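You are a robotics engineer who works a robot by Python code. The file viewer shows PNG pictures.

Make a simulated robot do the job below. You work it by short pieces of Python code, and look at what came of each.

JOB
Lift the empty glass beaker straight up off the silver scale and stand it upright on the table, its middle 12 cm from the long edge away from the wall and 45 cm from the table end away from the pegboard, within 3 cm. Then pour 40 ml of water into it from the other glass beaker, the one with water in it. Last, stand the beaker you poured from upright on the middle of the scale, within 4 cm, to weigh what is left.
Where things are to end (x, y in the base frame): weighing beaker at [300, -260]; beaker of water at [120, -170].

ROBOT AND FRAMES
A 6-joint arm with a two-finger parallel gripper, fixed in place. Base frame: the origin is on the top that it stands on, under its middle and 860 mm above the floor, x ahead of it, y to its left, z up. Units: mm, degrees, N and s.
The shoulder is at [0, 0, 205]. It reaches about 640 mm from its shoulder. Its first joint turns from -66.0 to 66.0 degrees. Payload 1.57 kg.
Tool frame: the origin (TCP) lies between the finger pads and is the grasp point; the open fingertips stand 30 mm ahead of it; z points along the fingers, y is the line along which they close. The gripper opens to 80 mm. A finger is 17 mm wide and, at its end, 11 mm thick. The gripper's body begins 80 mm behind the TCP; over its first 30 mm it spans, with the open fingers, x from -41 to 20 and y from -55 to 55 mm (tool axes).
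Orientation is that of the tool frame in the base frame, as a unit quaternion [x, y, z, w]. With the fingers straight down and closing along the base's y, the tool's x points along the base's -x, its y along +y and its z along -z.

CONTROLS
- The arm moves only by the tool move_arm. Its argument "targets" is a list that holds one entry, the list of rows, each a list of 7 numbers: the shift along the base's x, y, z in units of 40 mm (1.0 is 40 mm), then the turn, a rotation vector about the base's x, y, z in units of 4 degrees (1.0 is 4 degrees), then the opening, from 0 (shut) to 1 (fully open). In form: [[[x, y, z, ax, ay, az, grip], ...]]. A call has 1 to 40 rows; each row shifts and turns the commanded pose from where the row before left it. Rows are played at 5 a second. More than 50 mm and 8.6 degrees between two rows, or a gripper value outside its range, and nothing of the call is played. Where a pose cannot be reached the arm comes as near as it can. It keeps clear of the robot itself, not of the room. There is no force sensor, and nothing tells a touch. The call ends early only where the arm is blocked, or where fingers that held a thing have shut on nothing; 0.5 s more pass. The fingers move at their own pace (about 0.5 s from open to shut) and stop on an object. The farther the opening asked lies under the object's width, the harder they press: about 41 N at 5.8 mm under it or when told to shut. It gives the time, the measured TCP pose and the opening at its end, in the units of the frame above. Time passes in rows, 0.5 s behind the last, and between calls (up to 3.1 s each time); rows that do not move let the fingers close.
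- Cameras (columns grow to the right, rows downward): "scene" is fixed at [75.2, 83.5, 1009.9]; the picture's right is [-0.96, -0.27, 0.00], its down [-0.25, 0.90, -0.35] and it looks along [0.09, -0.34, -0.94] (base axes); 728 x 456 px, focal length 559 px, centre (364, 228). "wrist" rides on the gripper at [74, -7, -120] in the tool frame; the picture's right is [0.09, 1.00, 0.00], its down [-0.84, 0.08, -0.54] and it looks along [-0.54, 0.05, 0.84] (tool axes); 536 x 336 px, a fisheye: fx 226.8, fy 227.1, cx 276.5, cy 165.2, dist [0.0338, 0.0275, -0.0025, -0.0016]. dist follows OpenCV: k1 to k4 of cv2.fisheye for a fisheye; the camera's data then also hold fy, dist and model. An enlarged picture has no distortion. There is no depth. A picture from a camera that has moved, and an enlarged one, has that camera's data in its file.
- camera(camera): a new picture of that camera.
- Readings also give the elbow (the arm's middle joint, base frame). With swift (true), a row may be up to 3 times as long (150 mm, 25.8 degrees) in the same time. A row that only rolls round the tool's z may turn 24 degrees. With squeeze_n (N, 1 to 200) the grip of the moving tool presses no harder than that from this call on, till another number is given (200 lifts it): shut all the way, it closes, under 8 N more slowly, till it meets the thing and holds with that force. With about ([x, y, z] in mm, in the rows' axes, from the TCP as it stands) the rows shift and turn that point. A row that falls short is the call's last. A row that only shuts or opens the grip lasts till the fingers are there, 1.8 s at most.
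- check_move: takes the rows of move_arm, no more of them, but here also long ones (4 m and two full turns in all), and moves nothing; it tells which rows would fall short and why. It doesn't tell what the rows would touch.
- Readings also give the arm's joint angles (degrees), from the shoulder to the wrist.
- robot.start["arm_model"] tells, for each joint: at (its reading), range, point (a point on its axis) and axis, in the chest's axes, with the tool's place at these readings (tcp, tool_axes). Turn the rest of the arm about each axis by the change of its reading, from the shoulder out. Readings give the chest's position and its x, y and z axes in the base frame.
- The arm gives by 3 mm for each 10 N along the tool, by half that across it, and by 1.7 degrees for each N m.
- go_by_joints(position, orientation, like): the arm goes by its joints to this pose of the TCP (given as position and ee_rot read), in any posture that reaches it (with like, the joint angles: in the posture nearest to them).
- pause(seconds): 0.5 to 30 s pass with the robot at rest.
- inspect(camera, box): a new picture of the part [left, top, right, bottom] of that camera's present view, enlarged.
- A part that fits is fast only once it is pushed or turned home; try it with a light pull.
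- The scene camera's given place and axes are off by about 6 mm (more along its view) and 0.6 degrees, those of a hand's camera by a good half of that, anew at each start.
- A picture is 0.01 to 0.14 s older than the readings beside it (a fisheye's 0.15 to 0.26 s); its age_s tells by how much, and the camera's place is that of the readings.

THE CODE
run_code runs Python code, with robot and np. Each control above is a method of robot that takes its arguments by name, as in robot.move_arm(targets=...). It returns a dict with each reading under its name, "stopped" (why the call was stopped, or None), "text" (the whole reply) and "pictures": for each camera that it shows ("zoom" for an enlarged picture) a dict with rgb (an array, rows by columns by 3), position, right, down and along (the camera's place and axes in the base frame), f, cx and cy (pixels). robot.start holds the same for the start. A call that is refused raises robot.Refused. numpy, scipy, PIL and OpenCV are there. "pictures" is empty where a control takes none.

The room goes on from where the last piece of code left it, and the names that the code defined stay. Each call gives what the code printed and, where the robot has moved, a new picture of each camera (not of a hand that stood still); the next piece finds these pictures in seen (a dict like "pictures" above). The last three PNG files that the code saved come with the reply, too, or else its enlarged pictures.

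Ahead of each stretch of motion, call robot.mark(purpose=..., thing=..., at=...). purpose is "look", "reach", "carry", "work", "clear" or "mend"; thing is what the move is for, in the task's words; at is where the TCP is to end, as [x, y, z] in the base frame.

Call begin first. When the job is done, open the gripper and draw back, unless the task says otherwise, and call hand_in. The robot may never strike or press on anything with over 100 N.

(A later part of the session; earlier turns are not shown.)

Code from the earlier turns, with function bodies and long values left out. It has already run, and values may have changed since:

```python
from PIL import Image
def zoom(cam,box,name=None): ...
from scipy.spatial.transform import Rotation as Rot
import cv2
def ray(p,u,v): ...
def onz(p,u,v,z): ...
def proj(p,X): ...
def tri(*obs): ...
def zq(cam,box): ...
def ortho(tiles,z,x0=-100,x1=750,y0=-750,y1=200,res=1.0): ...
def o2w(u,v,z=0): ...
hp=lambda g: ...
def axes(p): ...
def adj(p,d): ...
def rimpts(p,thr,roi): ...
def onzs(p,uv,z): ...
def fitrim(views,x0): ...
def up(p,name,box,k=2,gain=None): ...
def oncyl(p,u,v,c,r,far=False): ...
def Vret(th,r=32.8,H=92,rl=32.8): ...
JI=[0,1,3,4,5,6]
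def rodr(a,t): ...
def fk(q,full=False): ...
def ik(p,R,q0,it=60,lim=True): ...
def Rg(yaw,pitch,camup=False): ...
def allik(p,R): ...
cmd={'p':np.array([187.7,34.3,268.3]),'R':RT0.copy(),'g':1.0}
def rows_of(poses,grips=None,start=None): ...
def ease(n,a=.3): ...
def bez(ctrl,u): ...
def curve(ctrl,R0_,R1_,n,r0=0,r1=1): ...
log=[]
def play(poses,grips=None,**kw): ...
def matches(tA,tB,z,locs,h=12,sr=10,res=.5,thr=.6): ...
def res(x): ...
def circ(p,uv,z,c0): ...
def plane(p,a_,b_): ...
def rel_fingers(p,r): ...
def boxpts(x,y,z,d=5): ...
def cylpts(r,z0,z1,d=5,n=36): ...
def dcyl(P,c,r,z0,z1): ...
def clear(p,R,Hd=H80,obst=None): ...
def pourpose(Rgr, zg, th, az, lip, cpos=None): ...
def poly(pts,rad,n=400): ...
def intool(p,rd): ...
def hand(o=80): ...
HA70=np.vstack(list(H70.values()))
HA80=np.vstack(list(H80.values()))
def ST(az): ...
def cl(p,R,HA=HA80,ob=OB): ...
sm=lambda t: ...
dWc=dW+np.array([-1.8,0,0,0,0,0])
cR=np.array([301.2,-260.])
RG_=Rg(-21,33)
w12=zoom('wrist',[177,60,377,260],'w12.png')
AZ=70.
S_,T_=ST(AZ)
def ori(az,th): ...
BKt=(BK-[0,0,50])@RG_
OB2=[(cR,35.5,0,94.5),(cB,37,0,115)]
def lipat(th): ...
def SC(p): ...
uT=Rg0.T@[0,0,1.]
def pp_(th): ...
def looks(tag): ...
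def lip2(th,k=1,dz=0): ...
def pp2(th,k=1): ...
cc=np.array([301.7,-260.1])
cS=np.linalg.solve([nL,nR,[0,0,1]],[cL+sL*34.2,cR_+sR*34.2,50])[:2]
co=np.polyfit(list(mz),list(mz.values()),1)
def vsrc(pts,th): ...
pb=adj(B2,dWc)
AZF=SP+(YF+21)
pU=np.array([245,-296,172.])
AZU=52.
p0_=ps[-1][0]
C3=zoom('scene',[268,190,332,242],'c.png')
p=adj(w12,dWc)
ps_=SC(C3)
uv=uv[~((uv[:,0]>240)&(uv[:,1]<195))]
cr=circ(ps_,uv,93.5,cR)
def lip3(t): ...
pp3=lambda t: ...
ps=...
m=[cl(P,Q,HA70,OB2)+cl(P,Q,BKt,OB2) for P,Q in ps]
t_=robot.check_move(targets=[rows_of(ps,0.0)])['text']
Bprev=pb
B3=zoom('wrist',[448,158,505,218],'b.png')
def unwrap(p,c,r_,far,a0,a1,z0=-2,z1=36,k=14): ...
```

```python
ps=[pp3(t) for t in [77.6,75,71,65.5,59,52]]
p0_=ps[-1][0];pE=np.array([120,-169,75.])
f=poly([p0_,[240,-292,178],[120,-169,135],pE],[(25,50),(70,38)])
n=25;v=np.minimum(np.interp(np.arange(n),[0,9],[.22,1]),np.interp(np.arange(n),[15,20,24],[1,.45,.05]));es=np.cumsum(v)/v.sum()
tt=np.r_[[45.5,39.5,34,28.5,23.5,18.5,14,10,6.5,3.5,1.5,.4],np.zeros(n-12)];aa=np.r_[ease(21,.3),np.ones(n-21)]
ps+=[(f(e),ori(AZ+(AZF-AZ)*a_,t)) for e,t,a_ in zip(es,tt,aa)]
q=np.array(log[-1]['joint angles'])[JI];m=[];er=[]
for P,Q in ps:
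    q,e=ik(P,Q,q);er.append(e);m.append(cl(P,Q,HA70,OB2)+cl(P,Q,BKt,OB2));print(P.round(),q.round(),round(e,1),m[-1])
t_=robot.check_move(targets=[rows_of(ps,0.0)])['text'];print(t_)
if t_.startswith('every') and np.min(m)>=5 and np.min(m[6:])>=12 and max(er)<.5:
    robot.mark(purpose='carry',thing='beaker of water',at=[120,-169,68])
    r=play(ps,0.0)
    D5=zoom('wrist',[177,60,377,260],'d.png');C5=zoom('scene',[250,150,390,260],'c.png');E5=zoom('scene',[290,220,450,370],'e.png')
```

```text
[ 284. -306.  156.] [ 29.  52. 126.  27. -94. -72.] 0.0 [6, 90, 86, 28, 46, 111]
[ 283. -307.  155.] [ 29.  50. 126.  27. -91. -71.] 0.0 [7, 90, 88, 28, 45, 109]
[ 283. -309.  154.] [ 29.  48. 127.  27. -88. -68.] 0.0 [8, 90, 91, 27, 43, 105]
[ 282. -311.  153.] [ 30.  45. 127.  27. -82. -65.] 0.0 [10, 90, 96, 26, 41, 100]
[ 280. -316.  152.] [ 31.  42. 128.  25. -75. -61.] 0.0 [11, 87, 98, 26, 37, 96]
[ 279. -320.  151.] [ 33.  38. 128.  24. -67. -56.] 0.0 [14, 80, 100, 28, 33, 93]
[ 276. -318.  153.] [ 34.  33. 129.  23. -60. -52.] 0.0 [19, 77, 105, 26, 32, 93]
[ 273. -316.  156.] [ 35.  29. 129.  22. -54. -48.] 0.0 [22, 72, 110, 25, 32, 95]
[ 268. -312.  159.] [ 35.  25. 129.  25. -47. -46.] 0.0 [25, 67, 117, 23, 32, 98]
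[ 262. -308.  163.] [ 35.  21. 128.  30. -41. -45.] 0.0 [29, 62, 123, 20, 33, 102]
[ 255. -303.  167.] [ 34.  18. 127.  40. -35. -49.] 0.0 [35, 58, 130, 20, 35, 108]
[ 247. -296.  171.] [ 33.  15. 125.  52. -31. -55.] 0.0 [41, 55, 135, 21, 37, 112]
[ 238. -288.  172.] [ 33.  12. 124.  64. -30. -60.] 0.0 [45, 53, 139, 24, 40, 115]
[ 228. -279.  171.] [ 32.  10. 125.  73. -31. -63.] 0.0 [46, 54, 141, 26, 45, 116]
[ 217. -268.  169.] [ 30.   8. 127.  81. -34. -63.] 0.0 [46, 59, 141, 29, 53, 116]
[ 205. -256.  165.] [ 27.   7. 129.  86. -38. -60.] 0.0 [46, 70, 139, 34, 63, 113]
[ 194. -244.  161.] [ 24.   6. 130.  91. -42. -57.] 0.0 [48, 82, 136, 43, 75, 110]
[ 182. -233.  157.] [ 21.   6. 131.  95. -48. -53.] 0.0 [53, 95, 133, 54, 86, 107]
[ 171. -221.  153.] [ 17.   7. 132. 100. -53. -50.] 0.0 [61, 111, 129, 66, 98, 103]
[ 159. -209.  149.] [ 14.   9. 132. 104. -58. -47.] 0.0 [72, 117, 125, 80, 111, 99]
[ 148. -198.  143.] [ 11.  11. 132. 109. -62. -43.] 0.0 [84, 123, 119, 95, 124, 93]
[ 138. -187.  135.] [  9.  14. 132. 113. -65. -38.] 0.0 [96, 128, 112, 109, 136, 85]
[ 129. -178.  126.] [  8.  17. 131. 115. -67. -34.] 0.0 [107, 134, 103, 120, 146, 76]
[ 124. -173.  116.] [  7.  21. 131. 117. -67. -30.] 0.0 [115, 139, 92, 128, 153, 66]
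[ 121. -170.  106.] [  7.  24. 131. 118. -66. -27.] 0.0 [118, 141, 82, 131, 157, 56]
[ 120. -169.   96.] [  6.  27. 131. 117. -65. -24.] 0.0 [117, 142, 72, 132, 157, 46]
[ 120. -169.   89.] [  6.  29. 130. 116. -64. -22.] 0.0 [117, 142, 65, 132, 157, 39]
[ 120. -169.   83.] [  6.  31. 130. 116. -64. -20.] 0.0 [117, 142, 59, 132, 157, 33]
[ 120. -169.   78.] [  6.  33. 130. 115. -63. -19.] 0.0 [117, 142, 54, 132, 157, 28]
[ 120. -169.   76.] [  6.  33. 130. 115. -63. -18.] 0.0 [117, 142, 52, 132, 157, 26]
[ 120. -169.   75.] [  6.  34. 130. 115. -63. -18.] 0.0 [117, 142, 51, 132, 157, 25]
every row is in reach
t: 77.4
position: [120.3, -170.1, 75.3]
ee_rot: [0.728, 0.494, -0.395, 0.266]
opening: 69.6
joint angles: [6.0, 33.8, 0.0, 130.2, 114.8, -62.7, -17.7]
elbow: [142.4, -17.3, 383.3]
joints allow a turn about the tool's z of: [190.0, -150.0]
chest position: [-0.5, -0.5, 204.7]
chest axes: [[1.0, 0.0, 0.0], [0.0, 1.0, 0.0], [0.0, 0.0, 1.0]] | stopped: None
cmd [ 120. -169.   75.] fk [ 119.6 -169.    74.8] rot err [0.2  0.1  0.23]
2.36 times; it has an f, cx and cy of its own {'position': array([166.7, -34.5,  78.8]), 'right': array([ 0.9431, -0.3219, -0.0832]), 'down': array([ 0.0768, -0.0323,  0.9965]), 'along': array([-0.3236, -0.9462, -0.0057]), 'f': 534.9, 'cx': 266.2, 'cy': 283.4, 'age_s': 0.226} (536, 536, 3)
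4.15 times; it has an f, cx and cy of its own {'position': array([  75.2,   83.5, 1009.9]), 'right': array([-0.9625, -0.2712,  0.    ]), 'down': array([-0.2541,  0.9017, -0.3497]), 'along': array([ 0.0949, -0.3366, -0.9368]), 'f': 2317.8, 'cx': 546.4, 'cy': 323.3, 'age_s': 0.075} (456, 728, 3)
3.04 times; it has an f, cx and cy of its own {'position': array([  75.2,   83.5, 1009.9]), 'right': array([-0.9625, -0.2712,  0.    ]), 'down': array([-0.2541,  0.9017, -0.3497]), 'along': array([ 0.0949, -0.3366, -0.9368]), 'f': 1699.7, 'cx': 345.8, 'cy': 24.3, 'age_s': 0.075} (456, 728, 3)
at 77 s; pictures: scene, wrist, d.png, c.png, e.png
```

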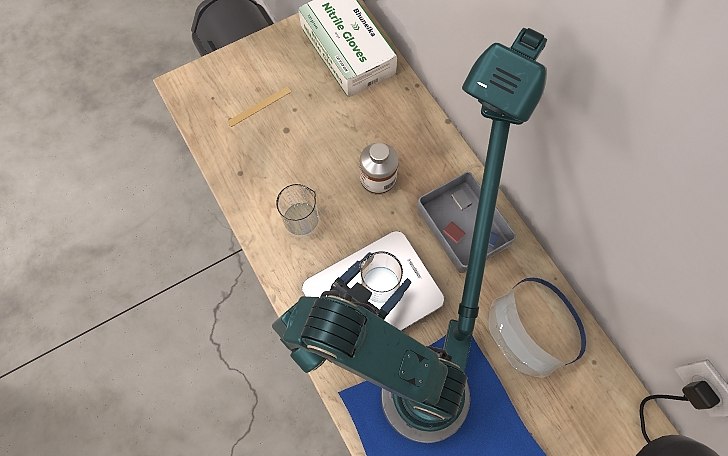

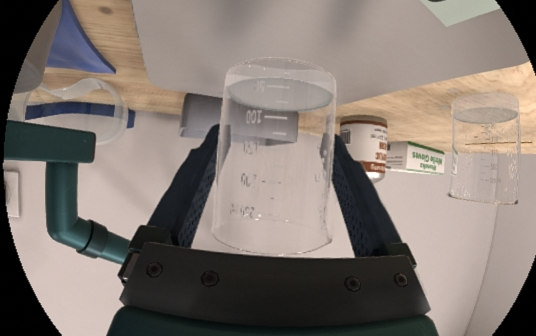

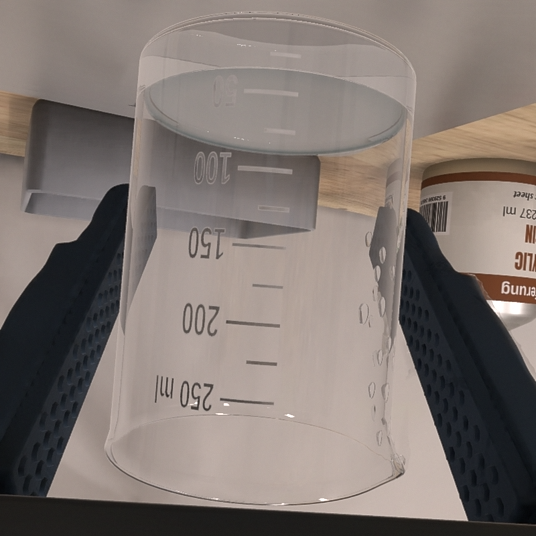

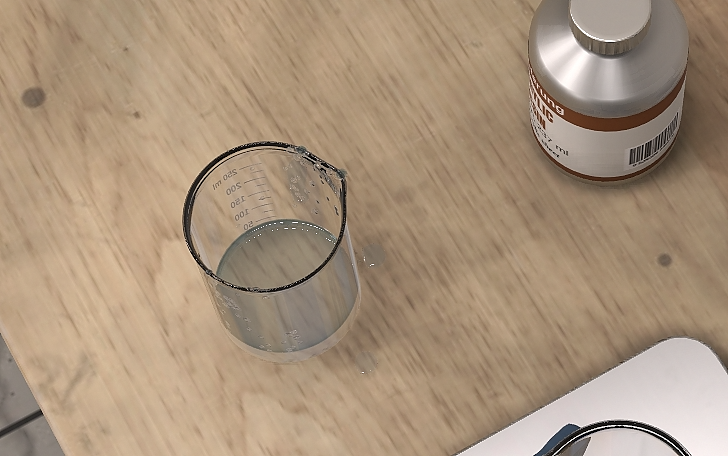

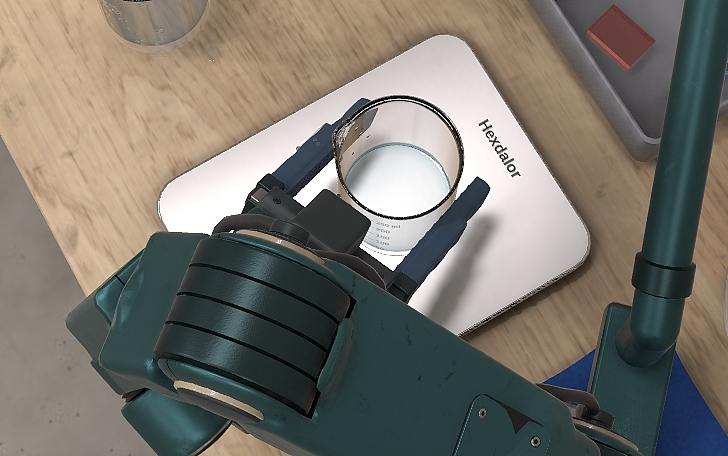

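```python
p=adj(w12,dWc)
print('source marks',(oncyl(p,280,69,cS,32.8)[2]-co[1])/co[0],(oncyl(p,300,154,cS,32.8,True)[2]-co[1])/co[0])
pl=np.array([120,-169,66.8]);RF=cmd['R']
robot.mark(purpose='carry',thing='beaker of water',at=pl.tolist())
r=play([(cmd['p']+(pl-cmd['p'])*e,RF) for e in (.3,.65,.9,1)],0.0)
D6=zoom('wrist',[177,60,377,260],'d.png');E6=zoom('wrist',[400,0,520,60],'e.png')
pB=pl-RF[:,2]*90+[0,0,55]
psB=curve([pl,pl-RF[:,2]*55+[0,0,12],pB],RF,RF,9)
q=np.array(r['joint angles'])[JI]
for P,Q in psB:
    q,e=ik(P,Q,q);print(P.round(),q.round(),round(e,1),cl(P,Q,HA80,[(pl[:2],35,18,112)]+OB2))
print(robot.check_move(targets=[rows_of(psB,1.0)])['text'])
```

```text
source marks 32.36254272308273 32.50408176212635
t: 78.4
position: [119.1, -169.1, 68.9]
ee_rot: [0.728, 0.493, -0.396, 0.266]
opening: 69.6
joint angles: [6.1, 35.6, 0.0, 130.0, 113.9, -61.9, -15.9]
elbow: [148.9, -14.9, 374.5]
joints allow a turn about the tool's z of: [180.0, -150.0]
chest position: [-0.5, -0.5, 204.7]
chest axes: [[1.0, 0.0, 0.0], [0.0, 1.0, 0.0], [0.0, 0.0, 1.0]] | stopped: None
cmd [ 120.  -169.    66.8] fk [ 119.7 -169.8   68.7] rot err [0.1  0.16 0.11]
2.36 times; it has an f, cx and cy of its own {'position': array([167.4, -35.2,  72.6]), 'right': array([ 0.9433, -0.3222, -0.0802]), 'down': array([ 0.0739, -0.0317,  0.9968]), 'along': array([-0.3236, -0.9462, -0.0061]), 'f': 534.9, 'cx': 266.2, 'cy': 283.4, 'age_s': 0.225} (536, 536, 3)
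1.48 times; it has an f, cx and cy of its own {'position': array([167.4, -35.2,  72.6]), 'right': array([ 0.9433, -0.3222, -0.0802]), 'down': array([ 0.0739, -0.0317,  0.9968]), 'along': array([-0.3236, -0.9462, -0.0061]), 'f': 335.1, 'cx': -182.7, 'cy': 718.3, 'age_s': 0.225} (536, 536, 3)
[ 121. -168.   68.] [  5.  36. 130. 115. -62. -16.] 0.0 [5, 112, 141, 44]
[ 124. -160.   77.] [  4.  34. 129. 118. -64. -18.] 0.0 [5, 113, 148, 53]
[ 129. -147.   91.] [  1.  30. 128. 122. -67. -22.] 0.0 [5, 115, 160, 67]
[ 134. -135.  107.] [ -2.  26. 126. 126. -71. -27.] 0.0 [6, 117, 172, 83]
[ 138. -124.  124.] [ -5.  23. 124. 129. -76. -31.] 0.0 [10, 121, 183, 100]
[ 142. -114.  141.] [ -7.  19. 121. 132. -80. -34.] 0.0 [21, 127, 194, 117]
[ 146. -105.  158.] [ -9.  17. 118. 134. -85. -37.] 0.0 [36, 135, 205, 134]
[ 148. -100.  169.] [-10.  15. 116. 135. -88. -39.] 0.0 [46, 140, 212, 145]
[148. -99. 171.] [-10.  15. 116. 135. -89. -40.] 0.0 [48, 141, 213, 147]
every row is in reach
at 78 s; pictures: scene, wrist, d.png, e.png
```

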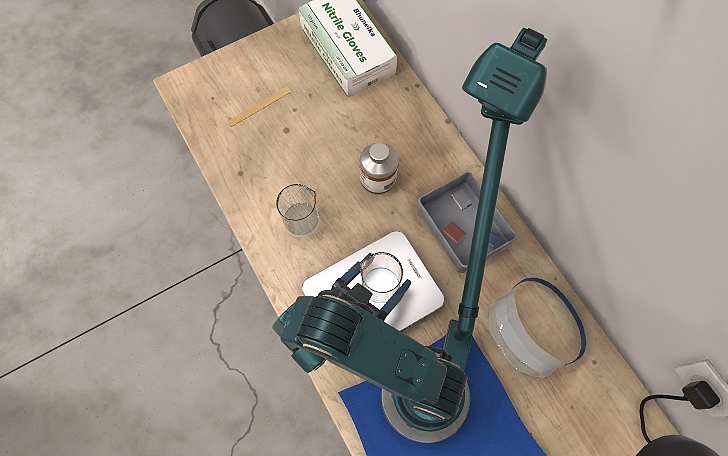

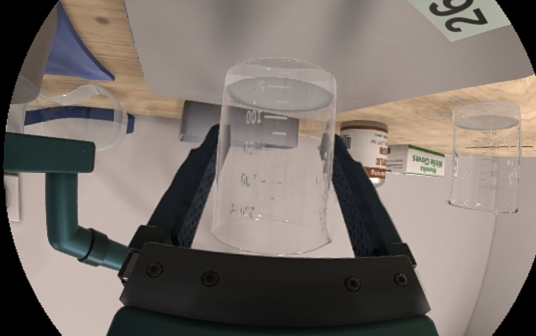

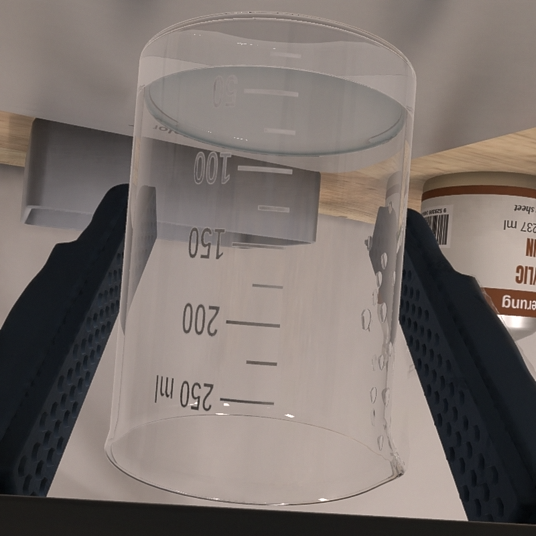

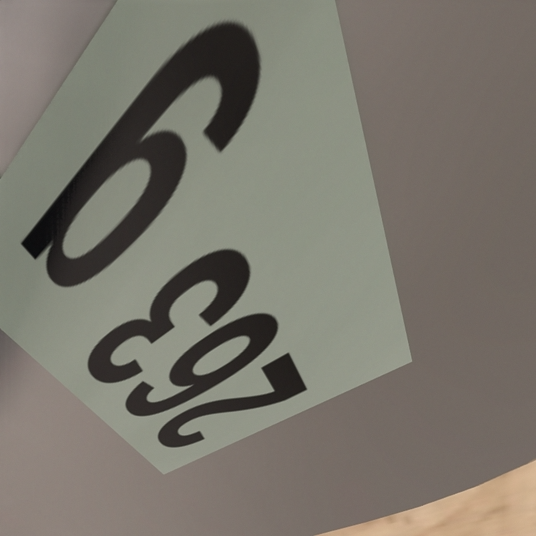

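```python
psB=curve([pl,pl-RF[:,2]*55+[0,0,12],pB],RF,RF,11)
robot.mark(purpose='clear',thing='beaker of water',at=pB.tolist())
r=play([(cmd['p'],RF)]+psB,1.0)
F1=zoom('wrist',[200,0,360,110],'d.png');F2=zoom('scene',[260,165,450,370],'e.png');F3=zoom('wrist',[330,0,500,70],'f.png')
```

```text
t: 81.4
position: [146.5, -99.7, 169.4]
ee_rot: [0.728, 0.494, -0.395, 0.266]
opening: 80.2
joint angles: [-10.1, 14.7, 0.0, 116.5, 134.7, -88.5, -39.9]
elbow: [76.9, 14.1, 418.9]
joints allow a turn about the tool's z of: [210.0, -130.0]
chest position: [-0.5, -0.5, 204.7]
chest axes: [[1.0, 0.0, 0.0], [0.0, 1.0, 0.0], [0.0, 0.0, 1.0]] | stopped: None
cmd [148.3 -99.  170.8] fk [146.9 -99.3 170.4] rot err [0.2  0.1  0.23]
2.71 times; it has an f, cx and cy of its own {'position': array([194. ,  34.3, 174.5]), 'right': array([ 0.9428, -0.3233, -0.0812]), 'down': array([ 0.0746, -0.0328,  0.9967]), 'along': array([-0.3249, -0.9458, -0.0068]), 'f': 615.3, 'cx': 255.1, 'cy': 621.3, 'age_s': 0.221} (536, 536, 3)
2.22 times; it has an f, cx and cy of its own {'position': array([  75.2,   83.5, 1009.9]), 'right': array([-0.9625, -0.2712,  0.    ]), 'down': array([-0.2541,  0.9017, -0.3497]), 'along': array([ 0.0949, -0.3366, -0.9368]), 'f': 1243.7, 'cx': 384.0, 'cy': 140.1, 'age_s': 0.069} (456, 728, 3)
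1.25 times; it has an f, cx and cy of its own {'position': array([194. ,  34.3, 174.5]), 'right': array([ 0.9428, -0.3233, -0.0812]), 'down': array([ 0.0746, -0.0328,  0.9967]), 'along': array([-0.3249, -0.9458, -0.0068]), 'f': 283.4, 'cx': -71.9, 'cy': 607.5, 'age_s': 0.221} (536, 536, 3)
at 81 s; pictures: scene, wrist, d.png, e.png, f.png
```

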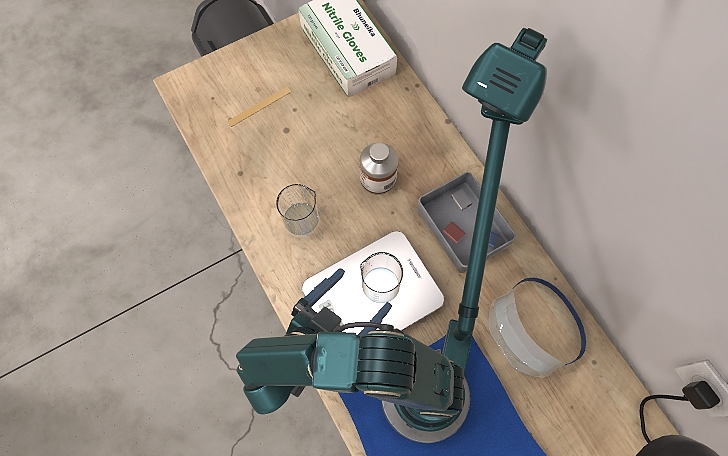

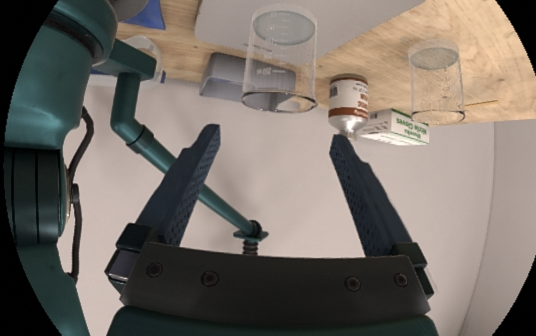

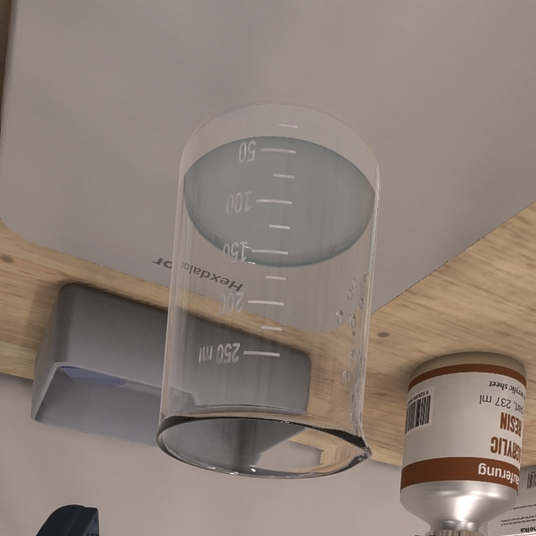

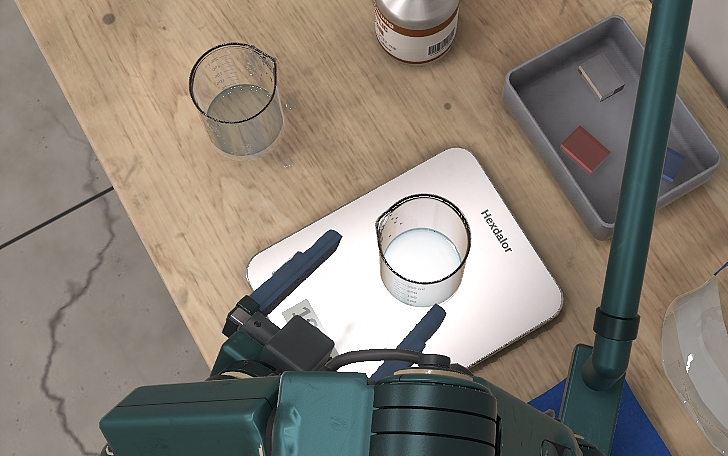

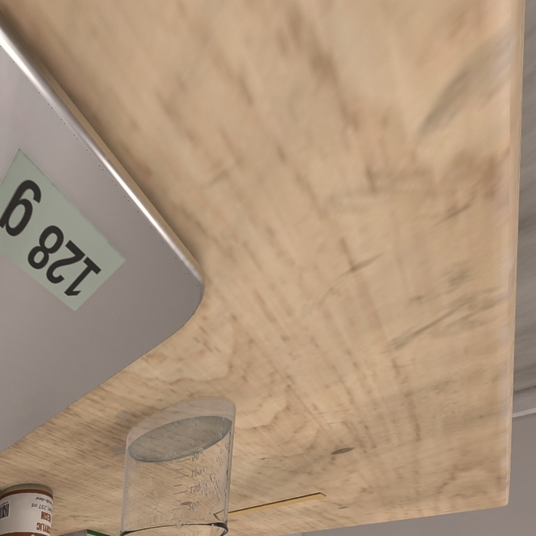

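```python
G1=zq('scene',[345,240,421,316]);G2=zq('scene',[260,172,336,248])
uv=rimpts(G1,40,(215,65,500,335));print('on scale',circ(SC(G1),uv,112,[120,-169]).round(1))
print('on table',circ(SC(G2),rimpts(G2,50,(215,55,490,310)),93.5,cR).round(1))
G3=zq('wrist',[400,35,472,130]);Image.fromarray(G3['rgb']).rotate(180).save('g3.png');Image.fromarray(G1['rgb']).save('g1.png');Image.fromarray(G2['rgb']).save('g2.png')
```

```text
on scale [ 120.6 -168.6   34.2]
on table [ 302.  -260.3   34.4]
at 81 s; pictures: g3.png, g1.png, g2.png
```

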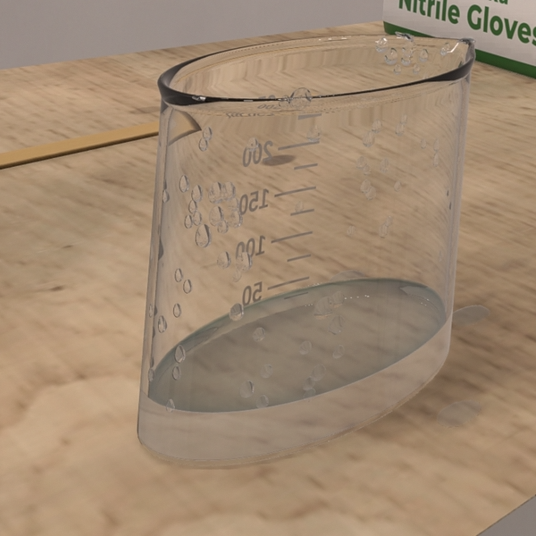

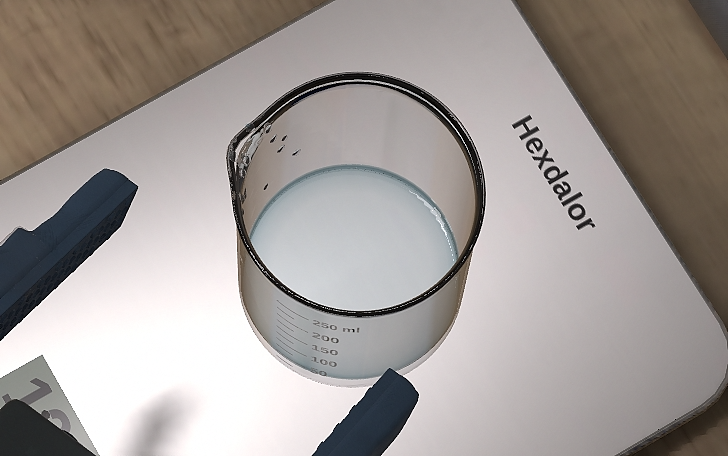

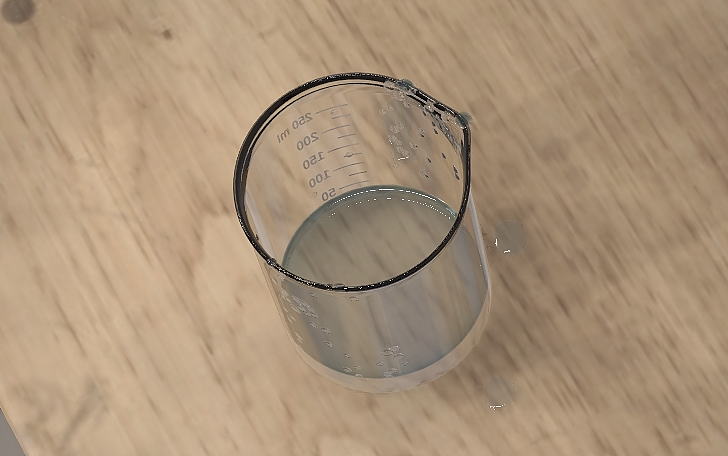

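Request:
hand_in()

```text
Handed in.
```

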